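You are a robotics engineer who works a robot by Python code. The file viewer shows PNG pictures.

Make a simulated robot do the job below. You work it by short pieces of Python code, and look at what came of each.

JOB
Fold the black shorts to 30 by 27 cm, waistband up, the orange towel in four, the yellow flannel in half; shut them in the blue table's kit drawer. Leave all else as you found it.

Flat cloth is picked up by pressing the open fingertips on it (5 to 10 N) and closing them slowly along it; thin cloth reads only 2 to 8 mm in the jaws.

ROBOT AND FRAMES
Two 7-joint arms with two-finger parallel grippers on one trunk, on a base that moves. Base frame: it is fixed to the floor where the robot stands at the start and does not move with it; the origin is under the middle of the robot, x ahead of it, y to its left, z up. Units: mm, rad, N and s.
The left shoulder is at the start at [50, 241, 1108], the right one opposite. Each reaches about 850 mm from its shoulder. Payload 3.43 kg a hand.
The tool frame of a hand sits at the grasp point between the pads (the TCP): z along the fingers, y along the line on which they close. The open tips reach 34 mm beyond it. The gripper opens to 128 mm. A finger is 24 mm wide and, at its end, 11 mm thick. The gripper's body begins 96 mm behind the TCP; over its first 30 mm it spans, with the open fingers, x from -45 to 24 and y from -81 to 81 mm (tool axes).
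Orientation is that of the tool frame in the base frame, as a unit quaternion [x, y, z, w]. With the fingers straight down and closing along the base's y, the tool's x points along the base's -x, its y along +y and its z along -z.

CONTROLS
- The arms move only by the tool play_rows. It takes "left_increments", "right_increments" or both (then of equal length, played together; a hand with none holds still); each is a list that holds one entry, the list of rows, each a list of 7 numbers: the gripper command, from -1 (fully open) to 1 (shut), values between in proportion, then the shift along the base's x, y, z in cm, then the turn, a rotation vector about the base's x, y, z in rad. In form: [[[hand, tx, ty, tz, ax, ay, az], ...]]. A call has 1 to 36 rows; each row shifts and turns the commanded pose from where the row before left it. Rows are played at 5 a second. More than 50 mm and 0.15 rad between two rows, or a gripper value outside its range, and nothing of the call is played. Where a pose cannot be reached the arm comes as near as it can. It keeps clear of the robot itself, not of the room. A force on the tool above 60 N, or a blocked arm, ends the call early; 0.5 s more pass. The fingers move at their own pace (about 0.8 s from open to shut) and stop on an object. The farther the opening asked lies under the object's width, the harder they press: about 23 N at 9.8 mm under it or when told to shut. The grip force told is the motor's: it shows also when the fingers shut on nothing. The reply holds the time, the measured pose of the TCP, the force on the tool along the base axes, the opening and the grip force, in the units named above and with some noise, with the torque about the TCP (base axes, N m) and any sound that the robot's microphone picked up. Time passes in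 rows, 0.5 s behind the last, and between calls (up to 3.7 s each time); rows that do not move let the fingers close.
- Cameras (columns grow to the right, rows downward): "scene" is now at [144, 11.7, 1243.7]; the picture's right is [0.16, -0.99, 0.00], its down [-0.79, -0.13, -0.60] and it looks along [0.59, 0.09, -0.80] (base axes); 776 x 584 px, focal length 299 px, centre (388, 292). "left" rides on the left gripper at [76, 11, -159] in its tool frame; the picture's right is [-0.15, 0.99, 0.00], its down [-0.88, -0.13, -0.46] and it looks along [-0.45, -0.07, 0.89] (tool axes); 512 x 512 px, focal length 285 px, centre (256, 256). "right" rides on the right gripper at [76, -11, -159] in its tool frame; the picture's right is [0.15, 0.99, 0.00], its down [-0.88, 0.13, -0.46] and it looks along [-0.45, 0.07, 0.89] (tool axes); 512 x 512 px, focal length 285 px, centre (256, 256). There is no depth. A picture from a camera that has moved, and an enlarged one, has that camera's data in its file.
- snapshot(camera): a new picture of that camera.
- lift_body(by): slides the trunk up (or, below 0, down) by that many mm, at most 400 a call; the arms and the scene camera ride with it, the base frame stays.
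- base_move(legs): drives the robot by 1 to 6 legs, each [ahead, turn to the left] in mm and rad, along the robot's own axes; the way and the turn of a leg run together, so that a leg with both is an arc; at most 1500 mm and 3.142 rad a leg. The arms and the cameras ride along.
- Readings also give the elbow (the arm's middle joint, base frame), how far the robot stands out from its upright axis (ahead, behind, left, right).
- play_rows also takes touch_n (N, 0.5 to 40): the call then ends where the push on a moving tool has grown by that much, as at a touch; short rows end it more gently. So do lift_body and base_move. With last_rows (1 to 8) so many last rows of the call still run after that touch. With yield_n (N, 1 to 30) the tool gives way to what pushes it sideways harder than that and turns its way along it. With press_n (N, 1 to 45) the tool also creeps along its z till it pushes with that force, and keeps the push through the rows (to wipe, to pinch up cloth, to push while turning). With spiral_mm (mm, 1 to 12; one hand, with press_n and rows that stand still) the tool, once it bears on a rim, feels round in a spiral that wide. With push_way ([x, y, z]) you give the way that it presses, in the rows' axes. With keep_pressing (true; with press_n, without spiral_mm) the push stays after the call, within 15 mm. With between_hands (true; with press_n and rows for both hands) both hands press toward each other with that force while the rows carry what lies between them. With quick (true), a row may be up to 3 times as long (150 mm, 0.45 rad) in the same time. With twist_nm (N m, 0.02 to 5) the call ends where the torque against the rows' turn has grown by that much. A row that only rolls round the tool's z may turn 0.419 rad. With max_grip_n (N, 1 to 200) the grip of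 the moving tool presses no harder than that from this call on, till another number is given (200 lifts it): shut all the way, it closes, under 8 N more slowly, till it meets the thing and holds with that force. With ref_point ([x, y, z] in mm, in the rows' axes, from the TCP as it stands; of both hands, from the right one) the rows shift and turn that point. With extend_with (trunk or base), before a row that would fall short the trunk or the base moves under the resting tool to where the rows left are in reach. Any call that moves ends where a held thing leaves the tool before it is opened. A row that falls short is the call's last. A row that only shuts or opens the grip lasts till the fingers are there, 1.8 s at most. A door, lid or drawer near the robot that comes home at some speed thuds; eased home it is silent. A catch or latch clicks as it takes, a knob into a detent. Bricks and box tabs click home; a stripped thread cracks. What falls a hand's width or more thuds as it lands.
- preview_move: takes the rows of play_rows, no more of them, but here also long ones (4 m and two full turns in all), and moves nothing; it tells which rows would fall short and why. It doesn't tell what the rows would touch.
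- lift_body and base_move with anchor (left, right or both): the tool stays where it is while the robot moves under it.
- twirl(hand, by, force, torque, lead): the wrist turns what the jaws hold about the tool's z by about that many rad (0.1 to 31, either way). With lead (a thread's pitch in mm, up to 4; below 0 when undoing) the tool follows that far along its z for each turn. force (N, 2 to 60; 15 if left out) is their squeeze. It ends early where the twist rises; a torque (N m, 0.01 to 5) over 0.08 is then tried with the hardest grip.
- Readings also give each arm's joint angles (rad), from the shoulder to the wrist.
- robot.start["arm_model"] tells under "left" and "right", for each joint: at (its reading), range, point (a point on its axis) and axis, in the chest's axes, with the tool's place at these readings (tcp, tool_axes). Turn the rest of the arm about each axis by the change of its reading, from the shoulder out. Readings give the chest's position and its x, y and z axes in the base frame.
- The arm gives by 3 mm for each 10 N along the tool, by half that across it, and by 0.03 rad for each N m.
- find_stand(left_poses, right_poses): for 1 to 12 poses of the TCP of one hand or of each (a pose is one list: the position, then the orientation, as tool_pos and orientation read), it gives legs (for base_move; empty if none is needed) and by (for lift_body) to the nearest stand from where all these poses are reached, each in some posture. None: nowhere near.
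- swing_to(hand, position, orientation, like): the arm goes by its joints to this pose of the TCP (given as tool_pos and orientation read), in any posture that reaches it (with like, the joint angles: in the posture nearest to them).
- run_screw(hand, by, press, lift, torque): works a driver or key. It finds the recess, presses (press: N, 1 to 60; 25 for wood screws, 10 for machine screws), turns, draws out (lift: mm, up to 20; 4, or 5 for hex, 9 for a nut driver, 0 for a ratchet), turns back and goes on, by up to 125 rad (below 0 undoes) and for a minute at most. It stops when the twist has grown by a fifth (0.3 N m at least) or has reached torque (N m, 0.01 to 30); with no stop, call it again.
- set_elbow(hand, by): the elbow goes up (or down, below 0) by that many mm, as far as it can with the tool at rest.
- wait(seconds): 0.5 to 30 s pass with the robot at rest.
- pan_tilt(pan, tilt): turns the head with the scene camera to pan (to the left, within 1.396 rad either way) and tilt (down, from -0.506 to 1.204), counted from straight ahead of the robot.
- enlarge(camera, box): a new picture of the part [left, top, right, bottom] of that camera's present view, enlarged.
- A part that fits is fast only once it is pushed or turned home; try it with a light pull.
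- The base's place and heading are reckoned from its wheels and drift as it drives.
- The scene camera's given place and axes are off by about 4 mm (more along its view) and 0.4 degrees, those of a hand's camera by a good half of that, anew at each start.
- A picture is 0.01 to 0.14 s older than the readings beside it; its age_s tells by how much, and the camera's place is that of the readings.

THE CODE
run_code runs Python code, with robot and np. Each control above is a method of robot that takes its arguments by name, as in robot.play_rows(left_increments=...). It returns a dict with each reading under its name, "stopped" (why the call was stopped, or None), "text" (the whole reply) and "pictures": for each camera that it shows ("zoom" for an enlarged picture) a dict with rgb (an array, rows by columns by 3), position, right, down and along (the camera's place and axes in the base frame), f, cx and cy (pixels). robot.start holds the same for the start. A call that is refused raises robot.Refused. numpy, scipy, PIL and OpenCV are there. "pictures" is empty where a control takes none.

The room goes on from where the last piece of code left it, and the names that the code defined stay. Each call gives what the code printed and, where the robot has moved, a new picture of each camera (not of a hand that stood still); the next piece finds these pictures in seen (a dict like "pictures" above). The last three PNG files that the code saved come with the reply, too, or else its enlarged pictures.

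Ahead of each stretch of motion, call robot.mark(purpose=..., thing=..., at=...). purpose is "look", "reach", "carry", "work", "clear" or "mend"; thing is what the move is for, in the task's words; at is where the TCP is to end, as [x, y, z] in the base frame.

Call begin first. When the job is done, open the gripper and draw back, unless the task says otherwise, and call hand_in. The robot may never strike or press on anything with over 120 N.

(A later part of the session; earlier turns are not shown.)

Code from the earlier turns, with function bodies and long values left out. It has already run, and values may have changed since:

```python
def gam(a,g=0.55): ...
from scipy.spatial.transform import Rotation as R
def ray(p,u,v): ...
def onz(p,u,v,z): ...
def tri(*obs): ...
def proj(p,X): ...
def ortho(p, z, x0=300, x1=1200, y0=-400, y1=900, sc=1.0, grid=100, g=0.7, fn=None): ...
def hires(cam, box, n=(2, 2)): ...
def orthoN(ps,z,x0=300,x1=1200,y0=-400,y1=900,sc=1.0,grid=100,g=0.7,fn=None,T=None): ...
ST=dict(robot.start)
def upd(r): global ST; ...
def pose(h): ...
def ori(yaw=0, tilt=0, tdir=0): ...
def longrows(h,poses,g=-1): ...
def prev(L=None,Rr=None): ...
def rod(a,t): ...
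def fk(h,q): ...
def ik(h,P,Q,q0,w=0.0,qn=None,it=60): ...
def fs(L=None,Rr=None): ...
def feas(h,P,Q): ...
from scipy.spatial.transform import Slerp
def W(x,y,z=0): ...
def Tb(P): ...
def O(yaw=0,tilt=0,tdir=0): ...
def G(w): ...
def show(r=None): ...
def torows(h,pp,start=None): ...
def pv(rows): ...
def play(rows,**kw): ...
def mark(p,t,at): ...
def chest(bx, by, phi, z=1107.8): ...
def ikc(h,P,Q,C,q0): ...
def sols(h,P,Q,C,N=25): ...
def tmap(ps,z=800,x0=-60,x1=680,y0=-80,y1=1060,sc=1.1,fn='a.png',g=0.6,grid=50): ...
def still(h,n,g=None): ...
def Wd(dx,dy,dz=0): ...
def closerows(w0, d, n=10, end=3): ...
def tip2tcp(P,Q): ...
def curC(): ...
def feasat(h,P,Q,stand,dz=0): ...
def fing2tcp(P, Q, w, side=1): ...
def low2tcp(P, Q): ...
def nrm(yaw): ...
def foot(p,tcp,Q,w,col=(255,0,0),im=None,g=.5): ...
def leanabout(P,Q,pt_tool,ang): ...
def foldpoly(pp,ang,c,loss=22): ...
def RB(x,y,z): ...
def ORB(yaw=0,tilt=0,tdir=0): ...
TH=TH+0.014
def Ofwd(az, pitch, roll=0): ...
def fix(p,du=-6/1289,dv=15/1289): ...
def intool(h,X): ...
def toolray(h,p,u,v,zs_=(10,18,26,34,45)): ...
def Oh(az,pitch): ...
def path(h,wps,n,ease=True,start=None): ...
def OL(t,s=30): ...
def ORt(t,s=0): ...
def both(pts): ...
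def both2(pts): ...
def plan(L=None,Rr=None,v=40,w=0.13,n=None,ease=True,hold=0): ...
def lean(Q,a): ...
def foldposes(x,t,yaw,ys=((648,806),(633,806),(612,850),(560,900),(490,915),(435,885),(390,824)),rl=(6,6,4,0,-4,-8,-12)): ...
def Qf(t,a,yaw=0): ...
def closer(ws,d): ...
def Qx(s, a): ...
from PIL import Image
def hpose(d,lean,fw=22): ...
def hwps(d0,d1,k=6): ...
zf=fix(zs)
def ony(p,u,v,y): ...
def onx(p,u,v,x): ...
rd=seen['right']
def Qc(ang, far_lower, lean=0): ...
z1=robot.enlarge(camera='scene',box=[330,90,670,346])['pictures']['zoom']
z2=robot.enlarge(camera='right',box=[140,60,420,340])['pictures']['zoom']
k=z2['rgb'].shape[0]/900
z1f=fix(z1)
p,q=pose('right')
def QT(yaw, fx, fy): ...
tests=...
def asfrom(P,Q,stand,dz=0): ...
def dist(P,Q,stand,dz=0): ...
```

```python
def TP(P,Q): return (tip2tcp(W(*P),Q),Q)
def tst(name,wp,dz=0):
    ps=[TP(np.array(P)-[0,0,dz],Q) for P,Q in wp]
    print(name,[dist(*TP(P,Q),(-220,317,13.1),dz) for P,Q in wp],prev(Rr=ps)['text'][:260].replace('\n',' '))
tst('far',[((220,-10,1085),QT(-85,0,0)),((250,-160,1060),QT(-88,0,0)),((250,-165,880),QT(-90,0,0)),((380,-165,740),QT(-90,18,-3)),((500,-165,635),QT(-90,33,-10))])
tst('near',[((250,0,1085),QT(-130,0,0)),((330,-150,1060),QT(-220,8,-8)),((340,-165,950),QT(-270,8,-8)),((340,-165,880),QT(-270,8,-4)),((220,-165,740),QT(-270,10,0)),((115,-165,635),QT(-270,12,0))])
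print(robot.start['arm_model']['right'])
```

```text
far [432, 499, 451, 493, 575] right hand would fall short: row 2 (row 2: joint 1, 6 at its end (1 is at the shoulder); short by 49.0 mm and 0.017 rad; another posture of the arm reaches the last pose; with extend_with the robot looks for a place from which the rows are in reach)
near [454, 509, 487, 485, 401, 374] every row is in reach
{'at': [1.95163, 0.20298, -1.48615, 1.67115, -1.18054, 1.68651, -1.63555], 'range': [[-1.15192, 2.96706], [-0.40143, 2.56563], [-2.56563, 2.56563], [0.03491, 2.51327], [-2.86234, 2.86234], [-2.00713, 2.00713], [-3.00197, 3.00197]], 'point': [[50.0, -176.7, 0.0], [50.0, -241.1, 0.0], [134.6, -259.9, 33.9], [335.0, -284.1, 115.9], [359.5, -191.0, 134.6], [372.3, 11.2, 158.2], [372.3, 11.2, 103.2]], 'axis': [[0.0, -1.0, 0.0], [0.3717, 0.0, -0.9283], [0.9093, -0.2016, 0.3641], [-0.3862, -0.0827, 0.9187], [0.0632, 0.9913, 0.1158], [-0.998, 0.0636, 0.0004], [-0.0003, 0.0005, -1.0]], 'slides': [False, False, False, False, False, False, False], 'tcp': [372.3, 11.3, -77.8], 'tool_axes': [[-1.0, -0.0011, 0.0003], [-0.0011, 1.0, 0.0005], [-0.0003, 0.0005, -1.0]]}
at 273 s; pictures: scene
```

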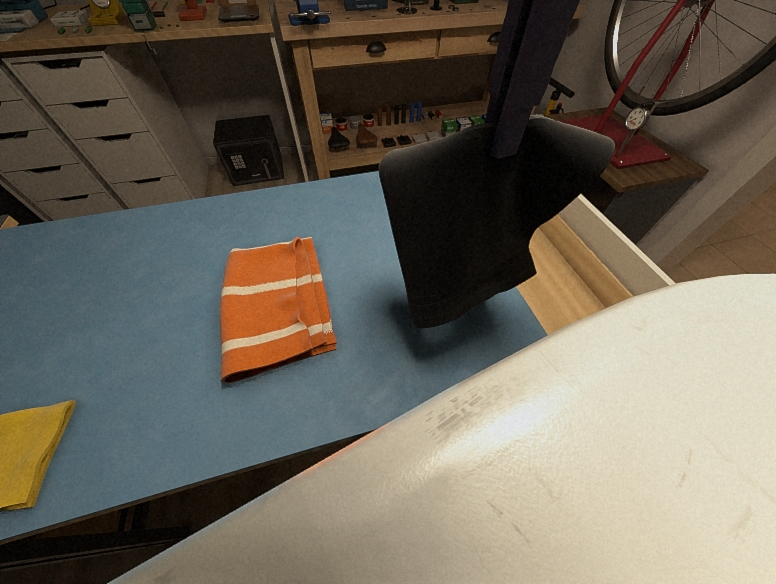

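```python
wp=[((250,10,1088),QT(-135,2,-2)),((345,-130,1075),QT(-215,9,-6)),((400,-178,1045),QT(-270,12,-5))]
rows=plan(Rr=[(*TP(P,Q),1.0) for P,Q in wp],v=24,w=0.145)
t=pv(rows)
if 'every row' in t:
    r=play(rows);show(r)
```

```text
preview 30 rows: every row is in reach
left T [ 59.7 749.8 990. ] z [ 0.09  0.02 -1.  ] y [0.73 0.68 0.08] w 49.2 F [0.6, 0.9, 2.8] gf 0.1 q [ 1.72  1.36 -1.32  2.08  1.74 -1.84 -0.3 ]
right T [ 392.7 -174.9 1078.1] z [ 0.21 -0.08 -0.97] y [-0.98 -0.01 -0.21] w 7.4 F [-0.3, -0.7, -5.0] gf 20.3 q [ 2.35  1.09 -2.11  0.95 -1.48  1.69  1.57]
base T [-220.  317.] 13.1 chest z 1104.8 t 279.5 stopped None
  > right joints allow a turn about the tool's z of: [1.396, -4.538]
  > stops so far: 2, the hardest at 71 N
at 280 s; pictures: scene, right
```

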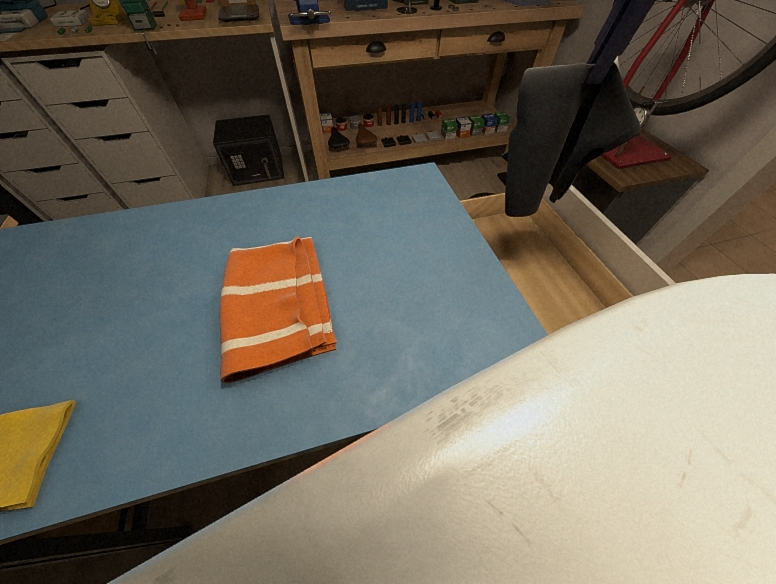

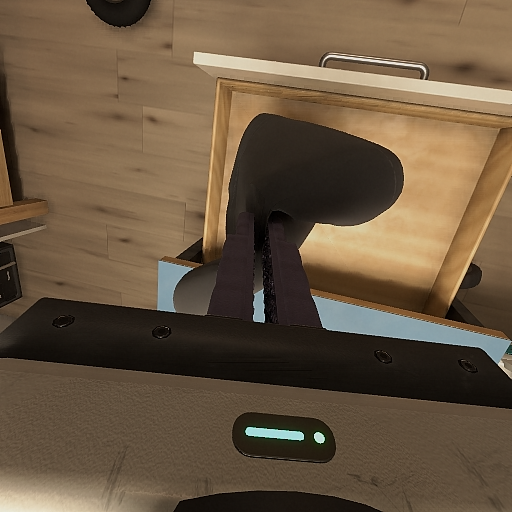

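```python
z1=robot.enlarge(camera='scene',box=[450,40,716,240])['pictures']['zoom']
Image.fromarray(gam(z1['rgb'],0.4)).save('a.png')
z2=robot.enlarge(camera='right',box=[140,60,420,340])['pictures']['zoom']
Image.fromarray(gam(z2['rgb'],0.5)).resize((900,900),Image.LANCZOS).save('b.png')
```

```text
at 282 s; pictures: a.png, b.png
```

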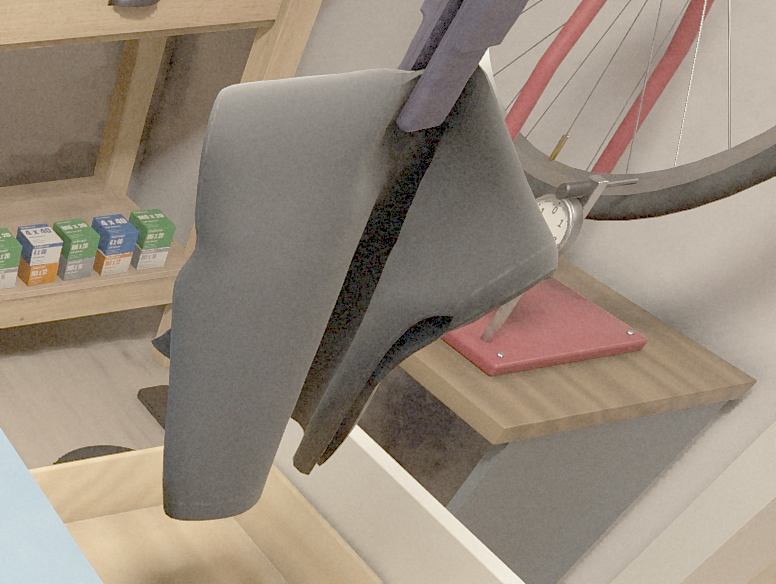

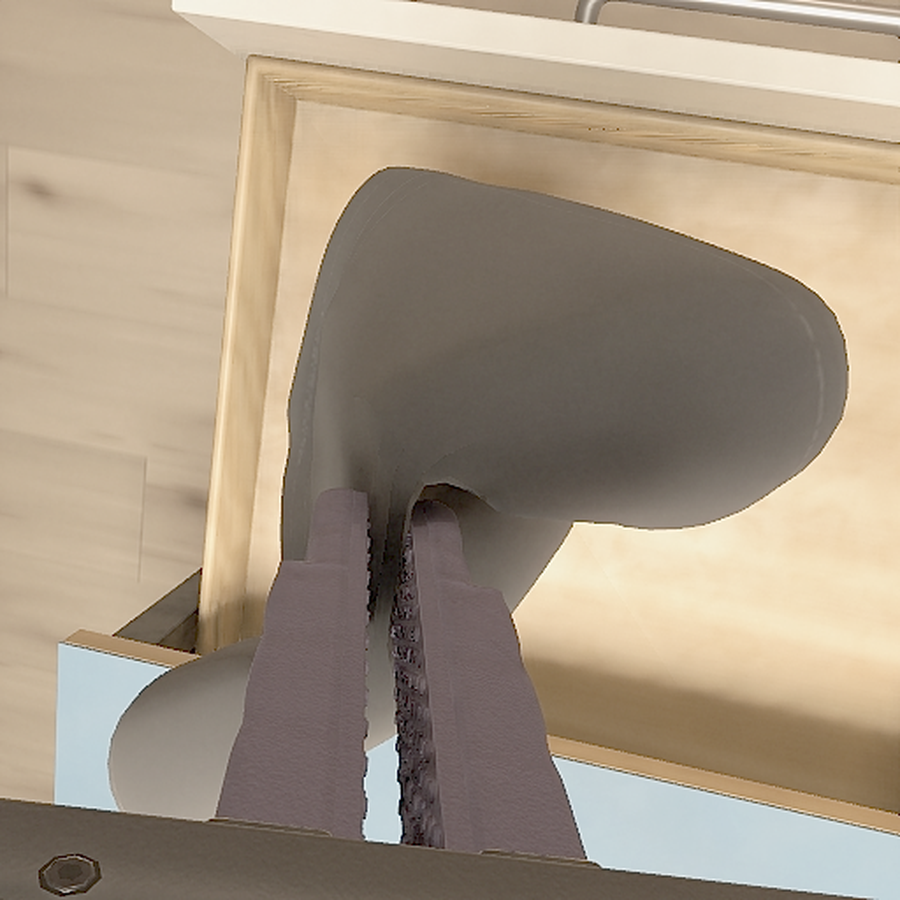

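```python
z1f=fix(z1);k=z2['rgb'].shape[0]/900
for n,a,b in (('crease L',(555,262),(843,350)),('crease R',(222,92),(112,765)),('waist L',(298,425),(395,168)),('waist L2',(310,470),(395,168)),('bulge',(258,503),(572,525))):
    X,e=tri((z1f,*a),(z2,b[0]*k,b[1]*k));print(n,Tb(X).round(),e)
p,q=pose('right');print(Tb(p+q.apply([0,0,34])))
for n,a in (('hem outer',(168,513)),('hem mid',(215,520)),('bulge',(258,503)),('hem inner',(308,470))):
    print(n,[Tb(onz(z1f,*a,z)).round()[:2] for z in (790,810,830,850)])
print([Tb(onz(z2,572*k,525*k,z)).round()[:2] for z in (800,820,840)])
print([Tb(onz(z2,395*k,168*k,z)).round()[:2] for z in (800,820,840)])
# drawer check
for u,v in ((297,100),(250,57)):
    print([Tb(onz(z2,u*k,v*k,z)).round() for z in (618,628,688)])
print(Tb(tri((z2,297*k,100*k),(rd,438,28))[0]),Tb(tri((z2,297*k,100*k),(rd,438,28),(zf,284,157))[0]))
```

```text
crease L [ 302. -235.  997.] [np.float64(0.9), np.float64(0.9)]
crease R [ 463.  -99. 1041.] [np.float64(1.7), np.float64(1.7)]
waist L [ 456. -276.  783.] [np.float64(1.9), np.float64(1.9)]
waist L2 [ 451. -288.  746.] [np.float64(17.1), np.float64(17.1)]
bulge [ 339. -142.  820.] [np.float64(5.9), np.float64(5.9)]
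[ 399.90125408 -177.70802006 1044.98378384]
hem outer [array([ 372., -101.]), array([351., -83.]), array([331., -64.]), array([311., -46.])]
hem mid [array([ 354., -133.]), array([ 335., -113.]), array([315., -93.]), array([296., -73.])]
bulge [array([ 363., -177.]), array([ 344., -155.]), array([ 324., -133.]), array([ 304., -111.])]
hem inner [array([ 390., -240.]), array([ 369., -215.]), array([ 348., -191.]), array([ 327., -166.])]
[array([ 343., -133.]), array([ 344., -138.]), array([ 345., -143.])]
[array([ 455., -274.]), array([ 451., -272.]), array([ 447., -271.])]
[array([ 557., -318.,  618.]), array([ 554., -316.,  628.]), array([ 536., -309.,  688.])]
[array([ 590., -337.,  618.]), array([ 586., -335.,  628.]), array([ 565., -326.,  688.])]
[ 556.884698   -317.05218544  619.1       ] [ 552.91319112 -316.56522233  625.2       ]
at 282 s; pictures: none, as the robot has not moved
```

```python
wp=[((440,-172,960),QT(-270,13,-6)),((452,-168,890),QT(-270,14,-6)),((425,-166,842),QT(-270,11,-4)),((345,-165,803),QT(-270,5,-2)),((265,-165,755),QT(-270,2,0))]
rows=plan(Rr=[(*TP(P,Q),1.0) for P,Q in wp],v=22)
t=pv(rows)
if 'every row' in t:
    mark('carry','black shorts',TP((118,-165,645),QT(-270,8,0))[0])
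    r=play(rows);show(r)
    z1=robot.enlarge(camera='scene',box=[450,140,716,340])['pictures']['zoom']
    Image.fromarray(gam(z1['rgb'],0.45)).save('a.png')
    p=robot.snapshot(camera='right')['pictures']['right']
    Image.fromarray(gam(p['rgb'],0.5)).resize((900,900),Image.LANCZOS).save('b.png')
```

```text
preview 26 rows: every row is in reach
left T [ 59.6 750.  990. ] z [ 0.09  0.02 -1.  ] y [0.73 0.68 0.08] w 49.2 F [0.6, 0.1, 2.1] gf 0.1 q [ 1.72  1.36 -1.32  2.08  1.74 -1.84 -0.3 ]
right T [ 263.2 -164.7  788.1] z [ 0.03  0.   -1.  ] y [-1.   -0.01 -0.03] w 7.4 F [0.7, -1.4, -2.6] gf 19.7 q [ 1.91  1.58 -2.16  1.57 -1.58  1.29  1.78]
base T [-220.  317.] 13.1 chest z 1105.3 t 287.8 stopped None
  > right joints allow a turn about the tool's z of: [1.222, -4.712]
  > stops so far: 2, the hardest at 71 N
at 288 s; pictures: scene, right, a.png, b.png
```

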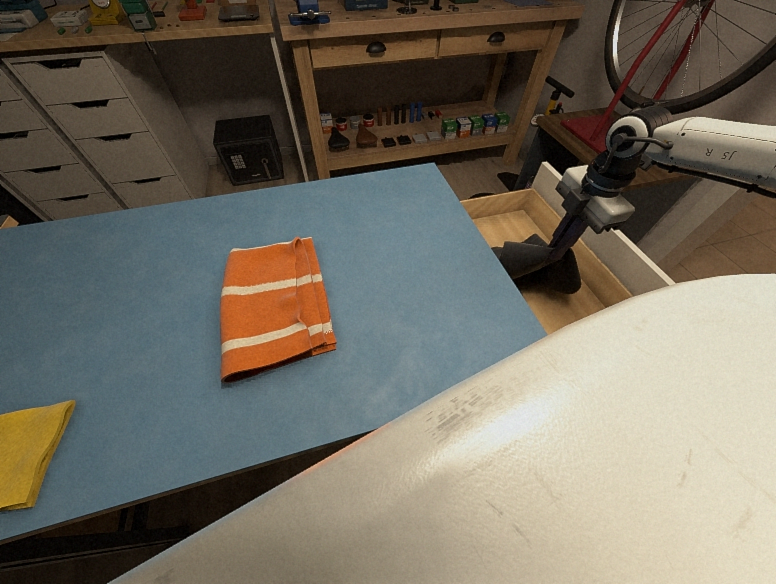

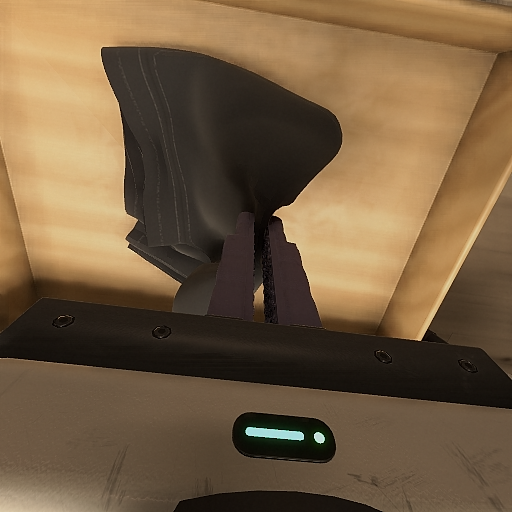

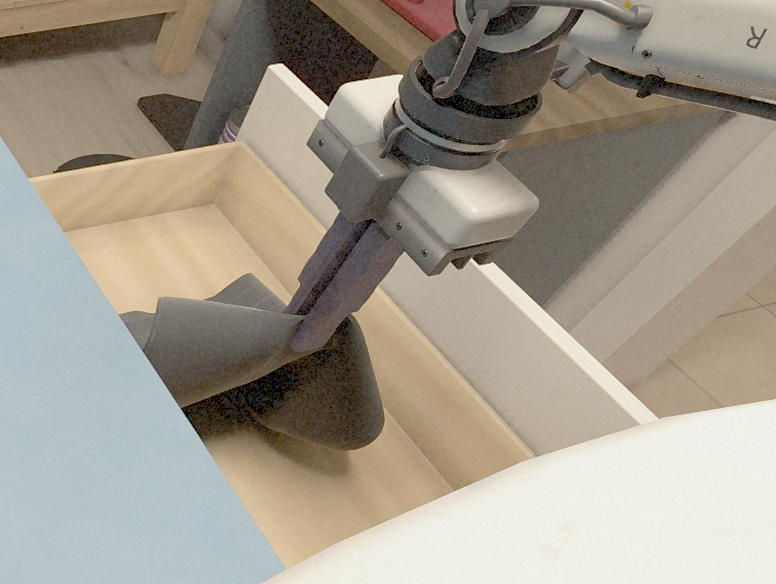

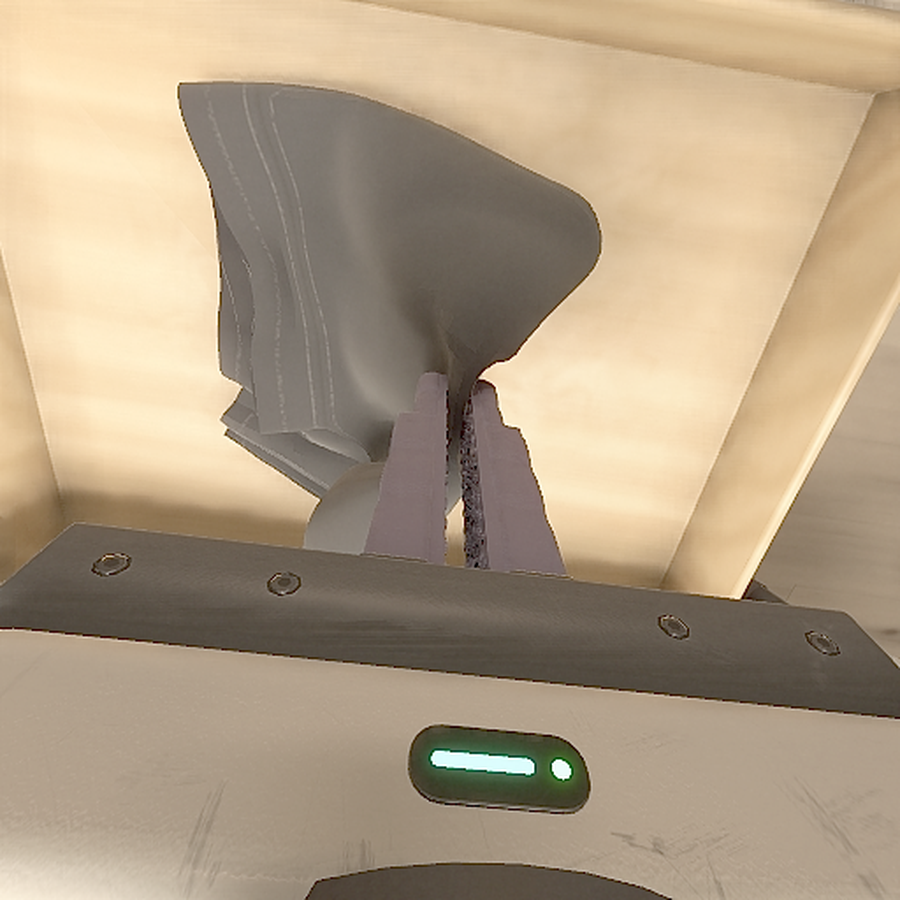

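```python
p=robot.snapshot(camera='right')['pictures']['right']
for n,u,v,z in (('waist L',103,47,632),('waist R',148,245,650),('hem outer',127,247,622),('near wall floor',497,53,620),('near wall floor',378,335,620)):
    print(n,Tb(onz(p,u,v,z)).round())
X,e=tri((fix(z1),372,440),(p,341,137));print(Tb(X).round(),e)
wp=[((205,-166,712),QT(-270,5,0)),((155,-167,675),QT(-270,8,0)),((120,-168,650),QT(-270,10,0))]
rows=plan(Rr=[(*TP(P,Q),1.0) for P,Q in wp],v=18)
t=pv(rows)
if 'every row' in t:
    r=play(rows);show(r)
    p=robot.snapshot(camera='right')['pictures']['right']
    Image.fromarray(gam(p['rgb'],0.5)).resize((900,900),Image.LANCZOS).save('b.png')
```

```text
waist L [ 427. -271.  632.]
waist R [383. -83. 650.]
hem outer [420. -61. 622.]
near wall floor [  65. -321.  620.]
near wall floor [ 57.  25. 620.]
[ 201. -232.  676.] [np.float64(0.3), np.float64(0.3)]
preview 14 rows: every row is in reach
left T [ 59.5 750.  989.9] z [ 0.09  0.02 -1.  ] y [0.73 0.68 0.08] w 49.2 F [1.0, 0.1, 1.7] gf 0.1 q [ 1.72  1.36 -1.32  2.08  1.74 -1.84 -0.3 ]
right T [ 114.7 -168.   684.2] z [ 0.17 -0.   -0.99] y [-0.99 -0.   -0.17] w 7.4 F [3.3, 0.8, -3.6] gf 20.4 q [ 1.68  2.04 -2.29  1.96 -1.94  0.86  1.85]
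base T [-220.  317.] 13.1 chest z 1104.6 t 291.6 stopped None
  > right joints allow a turn about the tool's z of: [1.396, -5.061]
  > stops so far: 2, the hardest at 71 N
at 292 s; pictures: scene, right, b.png
```

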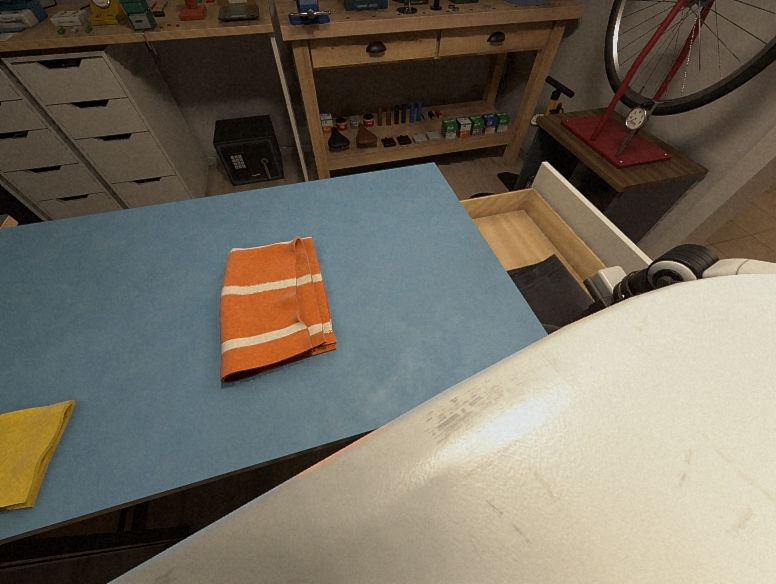

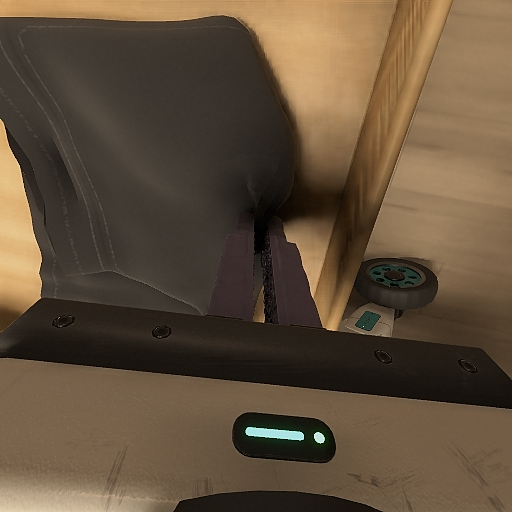

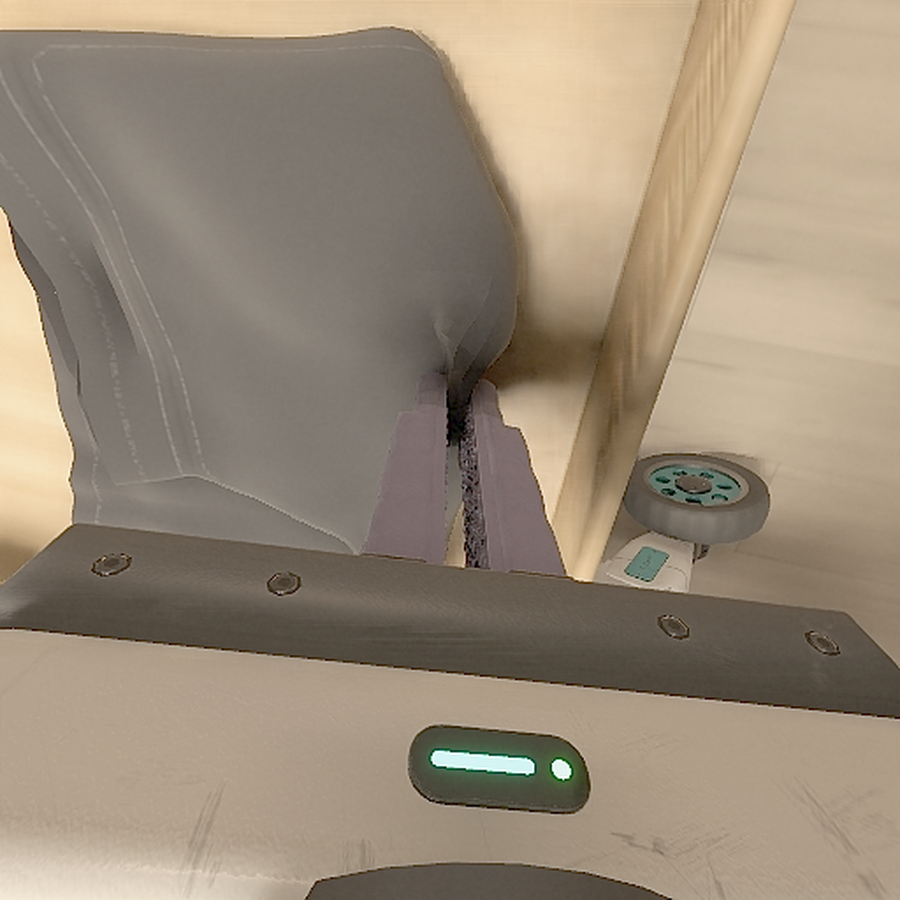

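```python
Q=QT(-270,10,0)
rows=plan(Rr=[(*TP((119,-168,637),Q),1.0)],v=8)
rows['right']+=[[G(22),0,0,0,0,0,0],[G(36),0,0,0,0,0,0],[G(36),0,0,0,0,0,0]]
r=play(rows)
mark('clear','black shorts',W(210,-150,900))
wp=[((118,-168,690),QT(-270,8,0),G(36)),((135,-165,780),QT(-265,4,0),G(40)),((215,-150,880),QT(-215,0,0),G(50))]
rows=plan(Rr=[(*TP(P,Q),g) for P,Q,g in wp],v=36)
t=pv(rows)
if 'every row' in t:
    r=play(rows);show(r)
    ps=robot.snapshot(camera='right')['pictures']['right']
    Image.fromarray(gam(ps['rgb'],0.5)).resize((900,900),Image.LANCZOS).save('b.png')
    tmap([ps],z=632,x0=20,x1=600,y0=-380,y1=80,sc=1.6,fn='a.png',g=0.5)
```

```text
preview 15 rows: every row is in reach
left T [ 59.6 750.  990. ] z [ 0.09  0.02 -1.  ] y [0.73 0.68 0.08] w 49.2 F [0.7, -0.2, 2.3] gf 0.1 q [ 1.72  1.36 -1.32  2.08  1.74 -1.84 -0.3 ]
right T [ 215.5 -149.6  913.6] z [-0.  0. -1.] y [-0.57 -0.82  0.  ] w 48.7 F [-2.0, -0.8, -1.1] gf 0.1 q [ 1.62  1.72 -1.47  1.78 -1.54  1.72  0.9 ]
base T [-220.  317.] 13.1 chest z 1105.4 t 298.2 stopped None
  > right joints allow a turn about the tool's z of: [2.094, -3.84]
  > stops so far: 2, the hardest at 71 N
at 298 s; pictures: scene, right, b.png, a.png
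```

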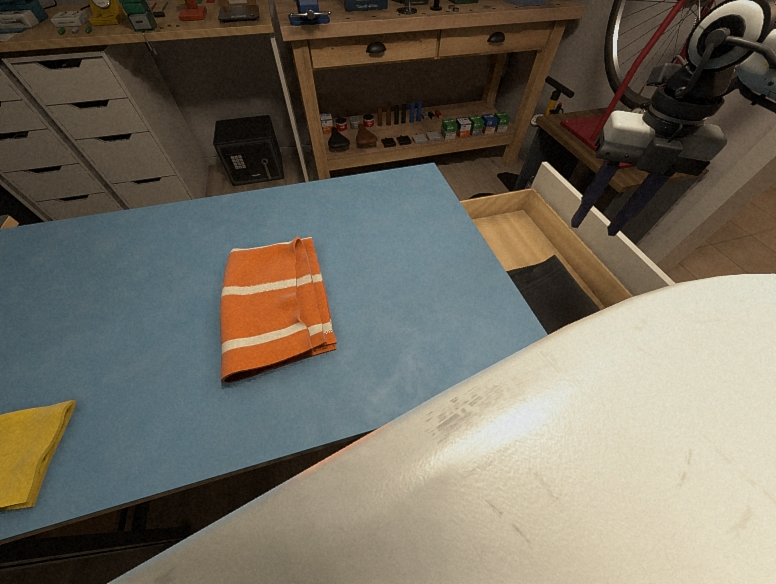

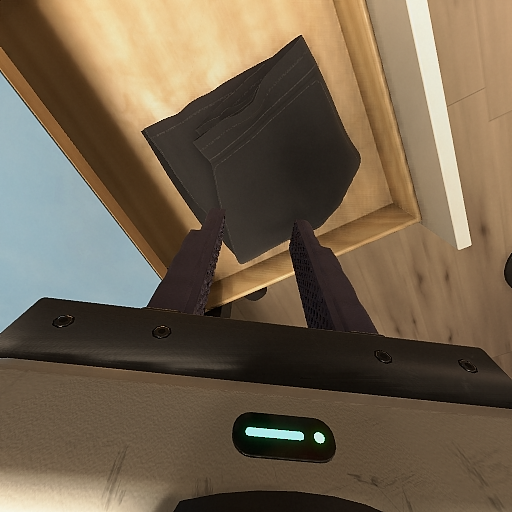

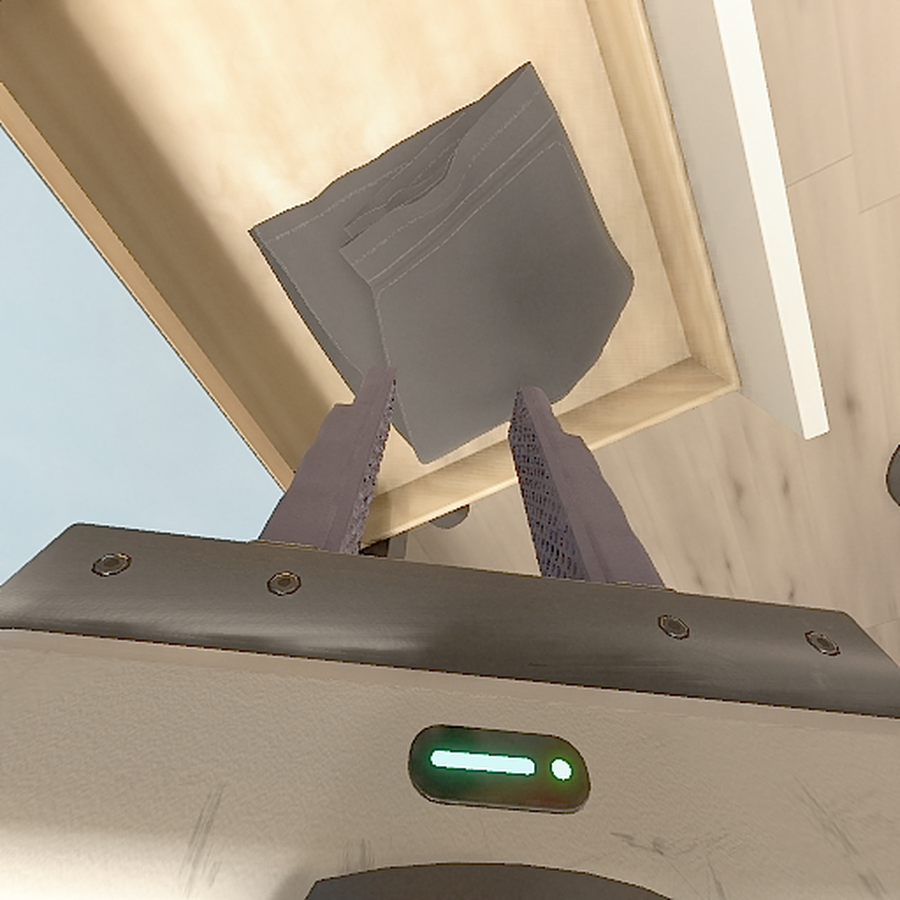

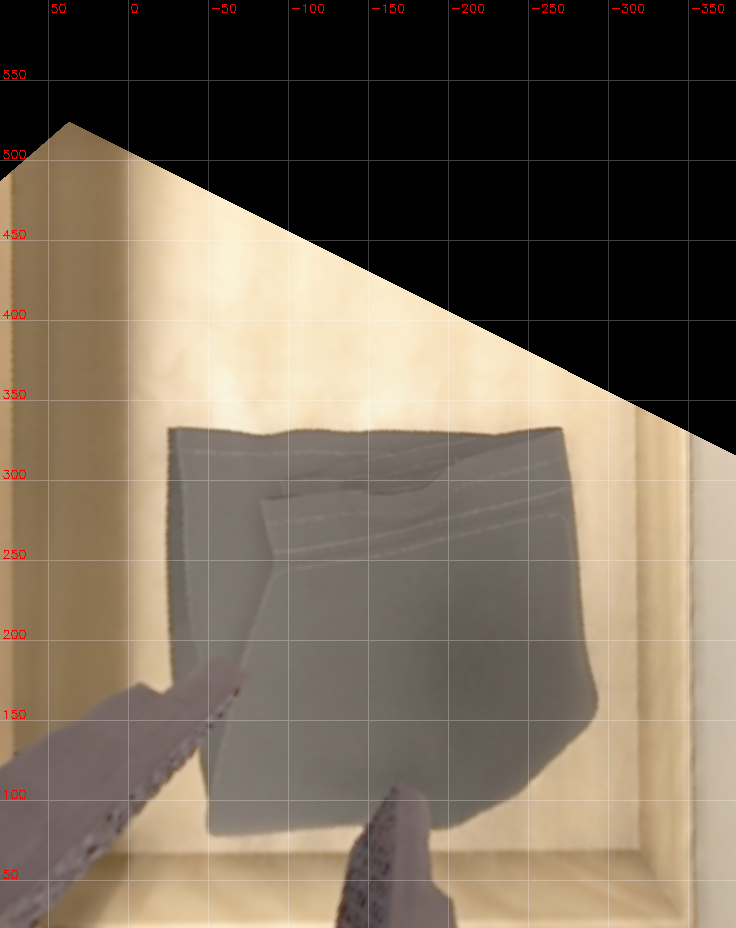

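```python
za=robot.enlarge(camera='right',box=[260,20,400,160])['pictures']['zoom']
zb=robot.enlarge(camera='right',box=[280,120,400,240])['pictures']['zoom']
def stretch(a,lo=15,hi=110):
    return np.clip((a.astype(float)-lo)/(hi-lo)*255,0,255).astype(np.uint8)
Image.fromarray(np.hstack([stretch(za['rgb']),stretch(zb['rgb'])])).resize((1500,750),Image.LANCZOS).save('a.png')
z1=robot.enlarge(camera='scene',box=[495,240,625,338])['pictures']['zoom']
Image.fromarray(stretch(z1['rgb'],0,80)).save('b.png')
zc=robot.enlarge(camera='right',box=[125,20,385,280])['pictures']['zoom']
Image.fromarray(stretch(zc['rgb'],25,90)).resize((1000,1000),Image.LANCZOS).save('c.png')
```

```text
at 298 s; pictures: a.png, b.png, c.png
```

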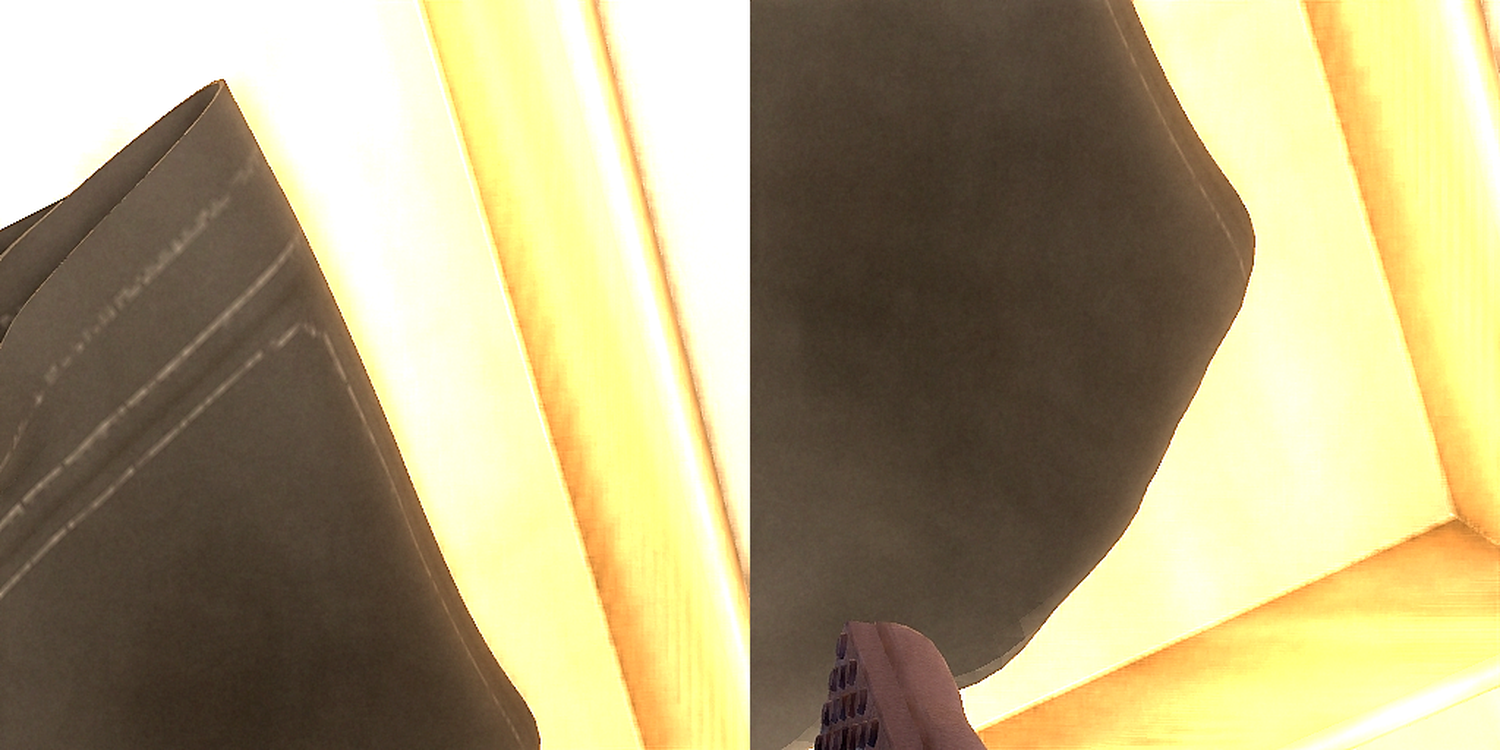

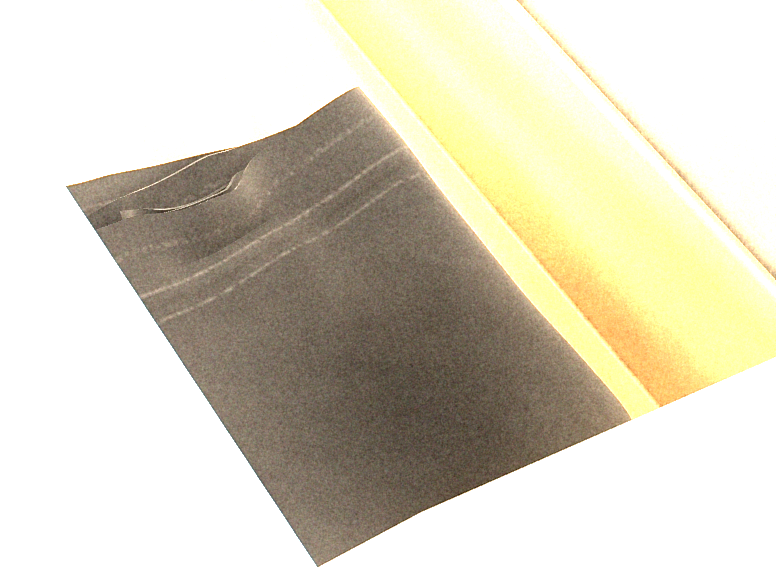

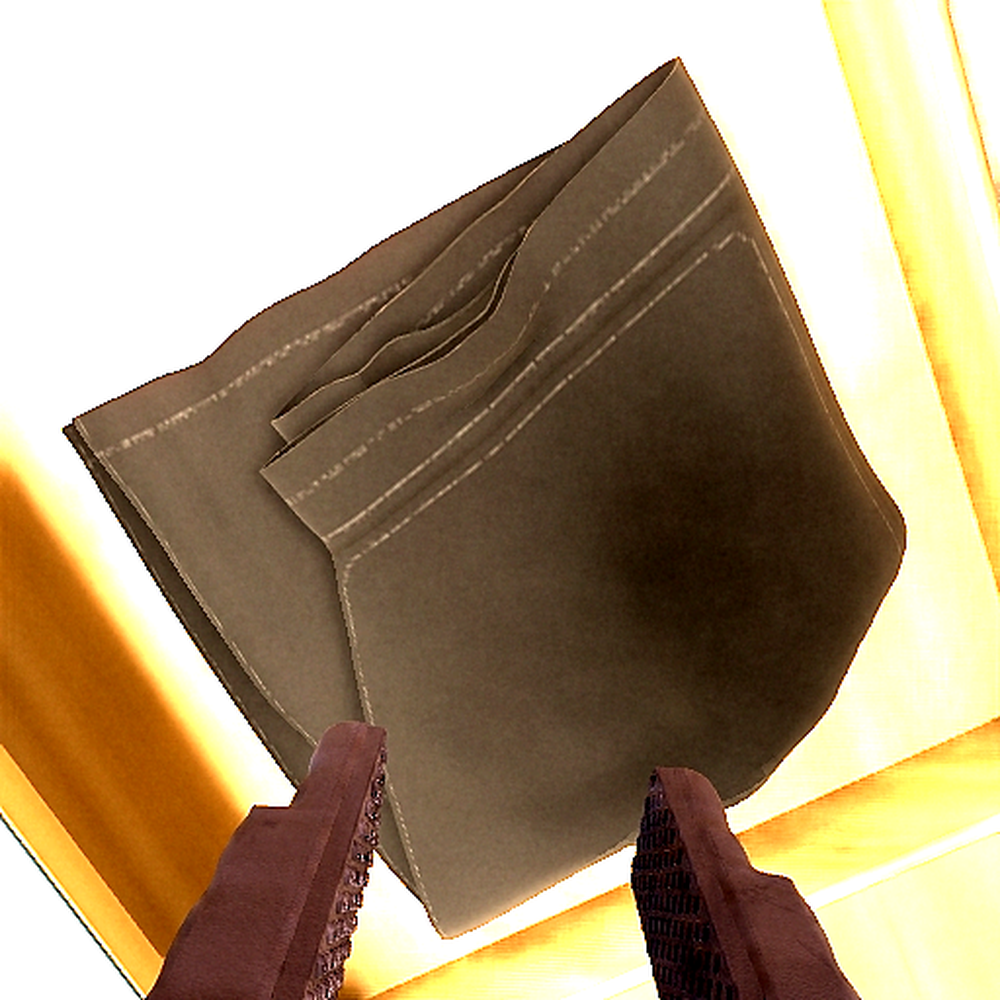

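```python
QG=QT(-270,-12,0)
wp=[((150,-172,790),QT(-258,-8,0),G(52)),((116,-180,700),QG,G(52))]
rows=plan(Rr=[(*TP(P,Q),g) for P,Q,g in wp],v=34)
t=pv(rows)
if 'every row' in t:
    mark('mend','black shorts',TP((106,-180,628),QG)[0])
    r=play(rows);show(r)
    p=robot.snapshot(camera='right')['pictures']['right']
    im=foot(p,TP((106,-180,627),QG)[0],QG,51)
    Image.fromarray(im).resize((1024,1024),Image.LANCZOS).save('a.png')
    tmap([p],z=628,x0=20,x1=400,y0=-360,y1=0,sc=2.4,fn='b.png',g=0.5)
```

```text
preview 11 rows: every row is in reach
left T [ 59.6 750.  990.2] z [ 0.09  0.02 -1.  ] y [0.73 0.68 0.08] w 49.2 F [0.4, -0.6, 3.1] gf 0.1 q [ 1.72  1.36 -1.31  2.08  1.74 -1.84 -0.3 ]
right T [ 122.2 -180.5  733.5] z [-0.21 -0.   -0.98] y [-0.98 -0.    0.21] w 51.8 F [0.2, 0.0, -2.6] gf 0.1 q [ 1.41  1.78 -1.9   1.75 -1.59  1.29  1.77]
base T [-220.  317.] 13.1 chest z 1104.0 t 300.9 stopped None
  > right joints allow a turn about the tool's z of: [1.222, -4.712]
  > stops so far: 2, the hardest at 71 N
at 301 s; pictures: scene, right, a.png, b.png
```

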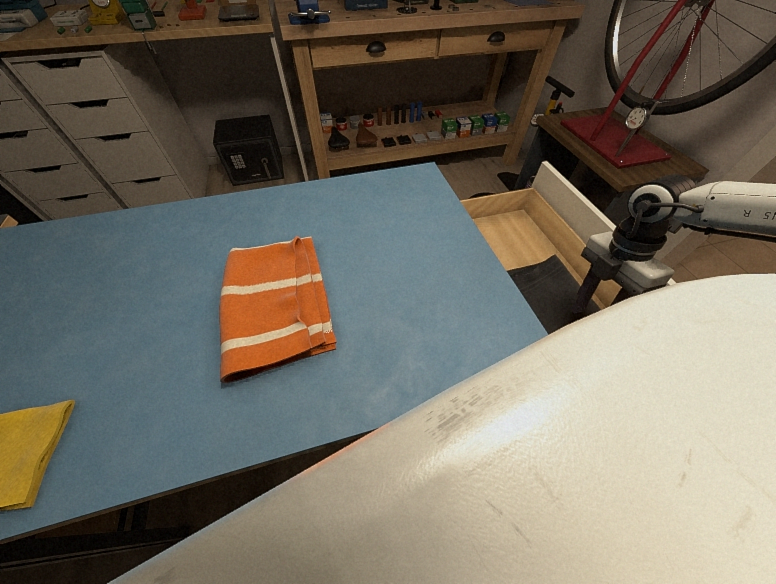

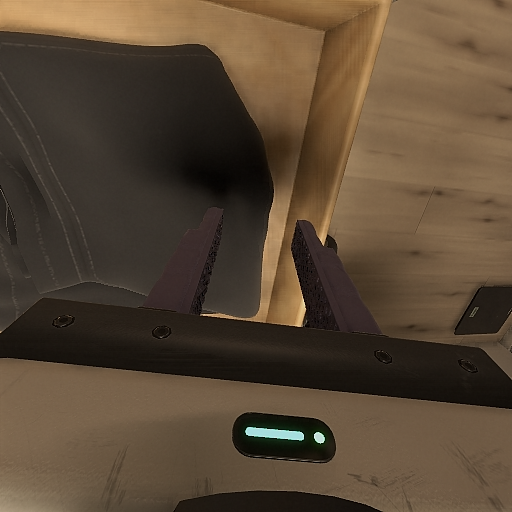

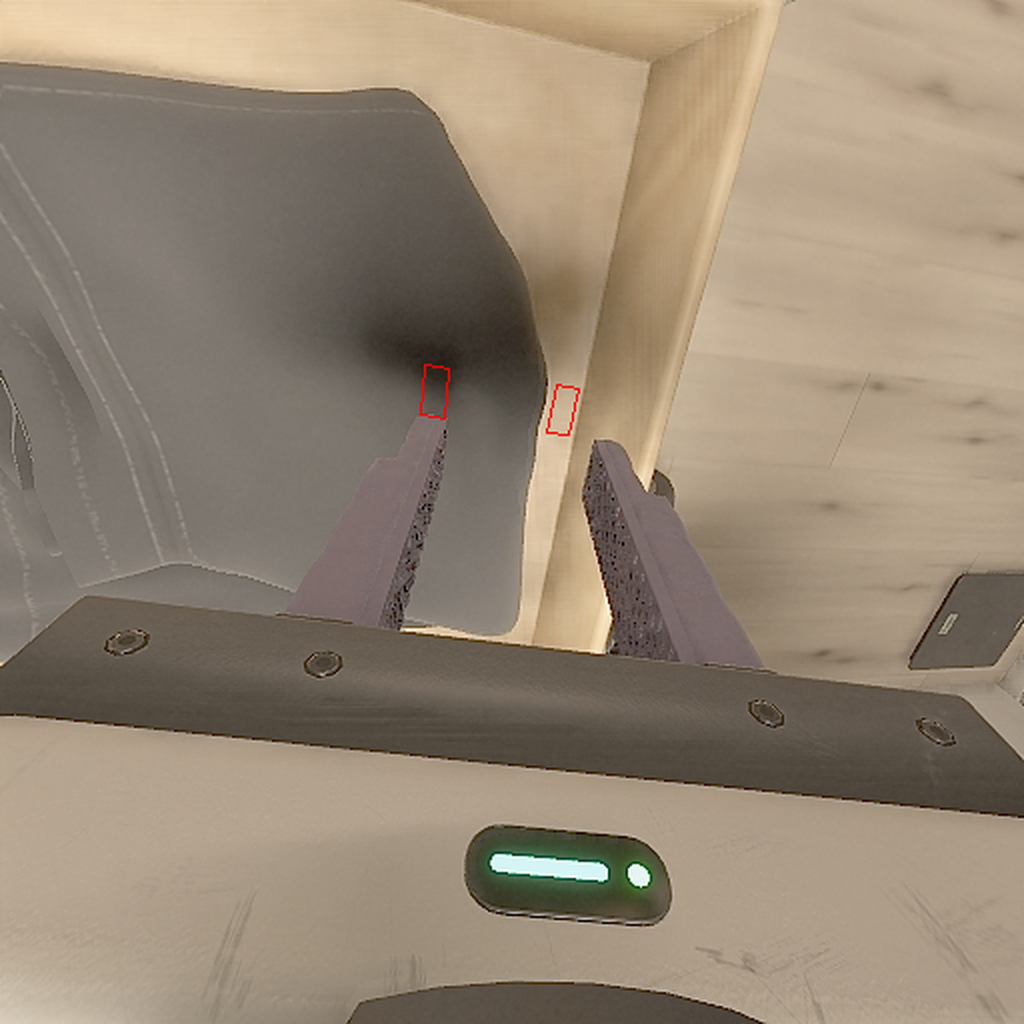

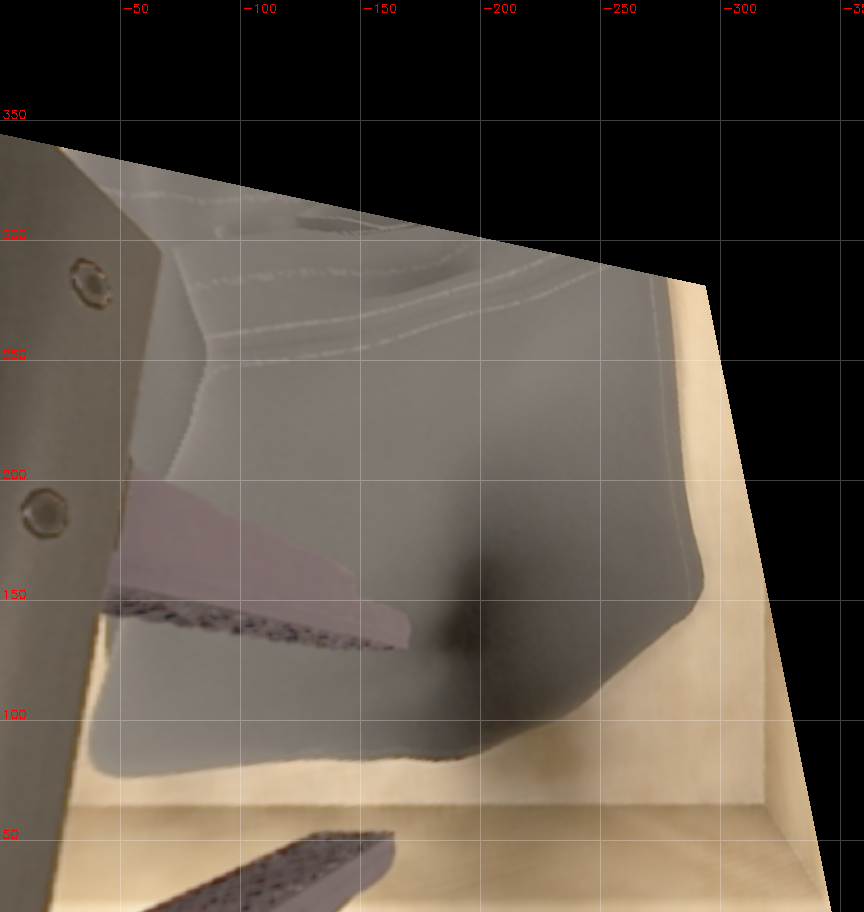

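```python
r=play(plan(Rr=[(*TP((108,-178,640),QG),G(52))],v=16))
r=play({'right':still('right',6)},press_n=7);show(r)
p,q=pose('right');print('tips',[Tb(p+q.apply([0,s*ST['right_width']/2,34])).round(1) for s in(1,-1)])
z=robot.enlarge(camera='right',box=[150,110,370,330])['pictures']['zoom']
Image.fromarray(gam(z['rgb'],0.45)).save('a.png')
```

```text
left T [ 59.3 750.2 989.8] z [ 0.09  0.02 -1.  ] y [0.73 0.68 0.08] w 49.2 F [0.3, -0.6, 3.3] gf 0.1 q [ 1.72  1.36 -1.31  2.08  1.74 -1.84 -0.3 ]
right T [ 114.8 -178.   668.8] z [-0.2  -0.   -0.98] y [-0.98 -0.    0.2 ] w 51.6 F [1.7, 1.8, 4.3] gf 0.1 q [ 1.3   1.66 -2.02  1.67 -1.57  1.05  1.78]
base T [-220.  317.] 13.1 chest z 1104.2 t 304.0 stopped None
  > right joints allow a turn about the tool's z of: [1.222, -4.712]
  > stops so far: 2, the hardest at 71 N
tips [array([  82.7, -178.1,  640.7]), array([ 133.2, -178.1,  630.3])]
at 304 s; pictures: scene, right, a.png
```

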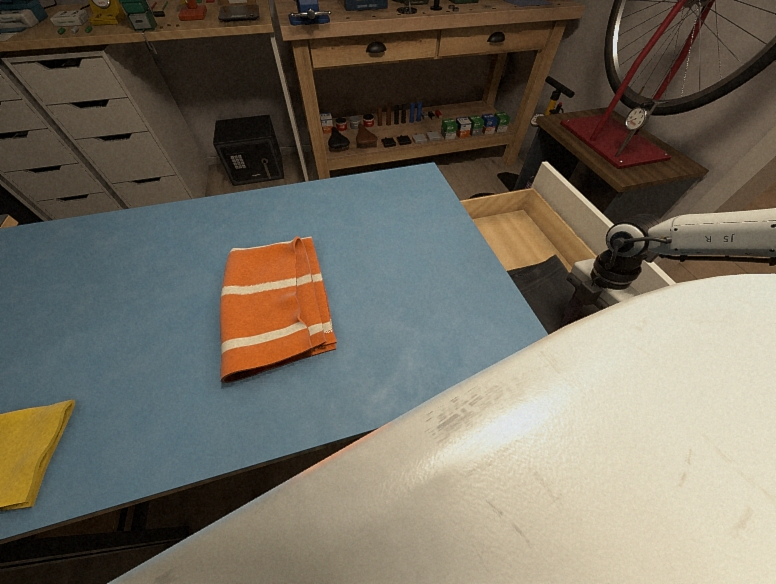

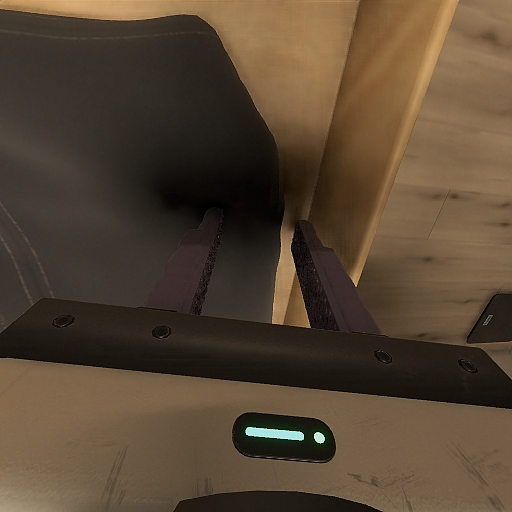

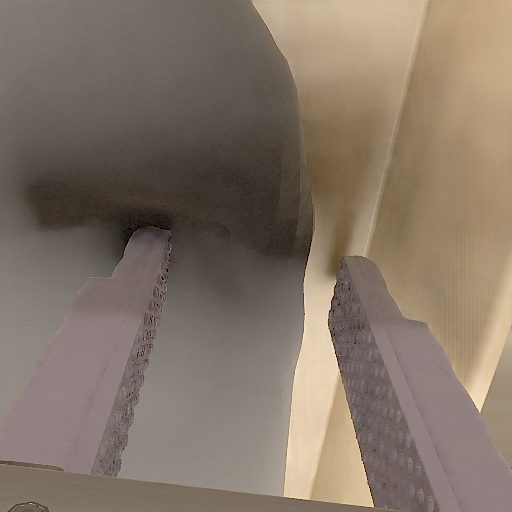

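```python
p=robot.snapshot(camera='right')['pictures']['right'];P0,Q0=pose('right')
def ontool(p,u,v,xt=12):
    o,d=ray(p,u,v);o=Q0.inv().apply(o-P0);d=Q0.inv().apply(d);s=(xt-o[0])/d[0];return (o+s*d).round(1)
for u,v in ((302,221),(311,223),(321,246),(333,250),(350,287),(378,330),(330,328)): print(u,v,ontool(p,u,v))
print('wall floor',[Tb(onz(p,u,v,620)).round() for u,v in ((357,5),(335,110),(312,210))])
print('rim inner',[Tb(onz(p,u,v,688)).round() for u,v in ((445,3),(400,130),(358,250))],'outer',[Tb(onz(p,u,v,688)).round() for u,v in ((457,3),(412,150),(368,275))])
print('crease',[Tb(onz(p,u,v,634)).round() for u,v in ((281,170),(284,205),(279,250))])
```

```text
302 221 [12.  31.  30.3]
311 223 [12.  37.2 28.8]
321 246 [12.  36.5 -9.4]
333 250 [ 12.   42.8 -12.8]
350 287 [ 12.   41.1 -51.5]
378 330 [ 12.   43.2 -79.5]
330 328 [ 12.   24.7 -81.5]
wall floor [array([  64., -318.,  620.]), array([  62., -262.,  620.]), array([  61., -191.,  620.])]
rim inner [array([  57., -305.,  688.]), array([  58., -256.,  688.]), array([  58., -190.,  688.])] outer [array([  52., -306.,  688.]), array([  47., -248.,  688.]), array([  45., -173.,  688.])]
crease [array([  97., -221.,  634.]), array([  90., -197.,  634.]), array([  87., -161.,  634.])]
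at 304 s; pictures: none, as the robot has not moved
```

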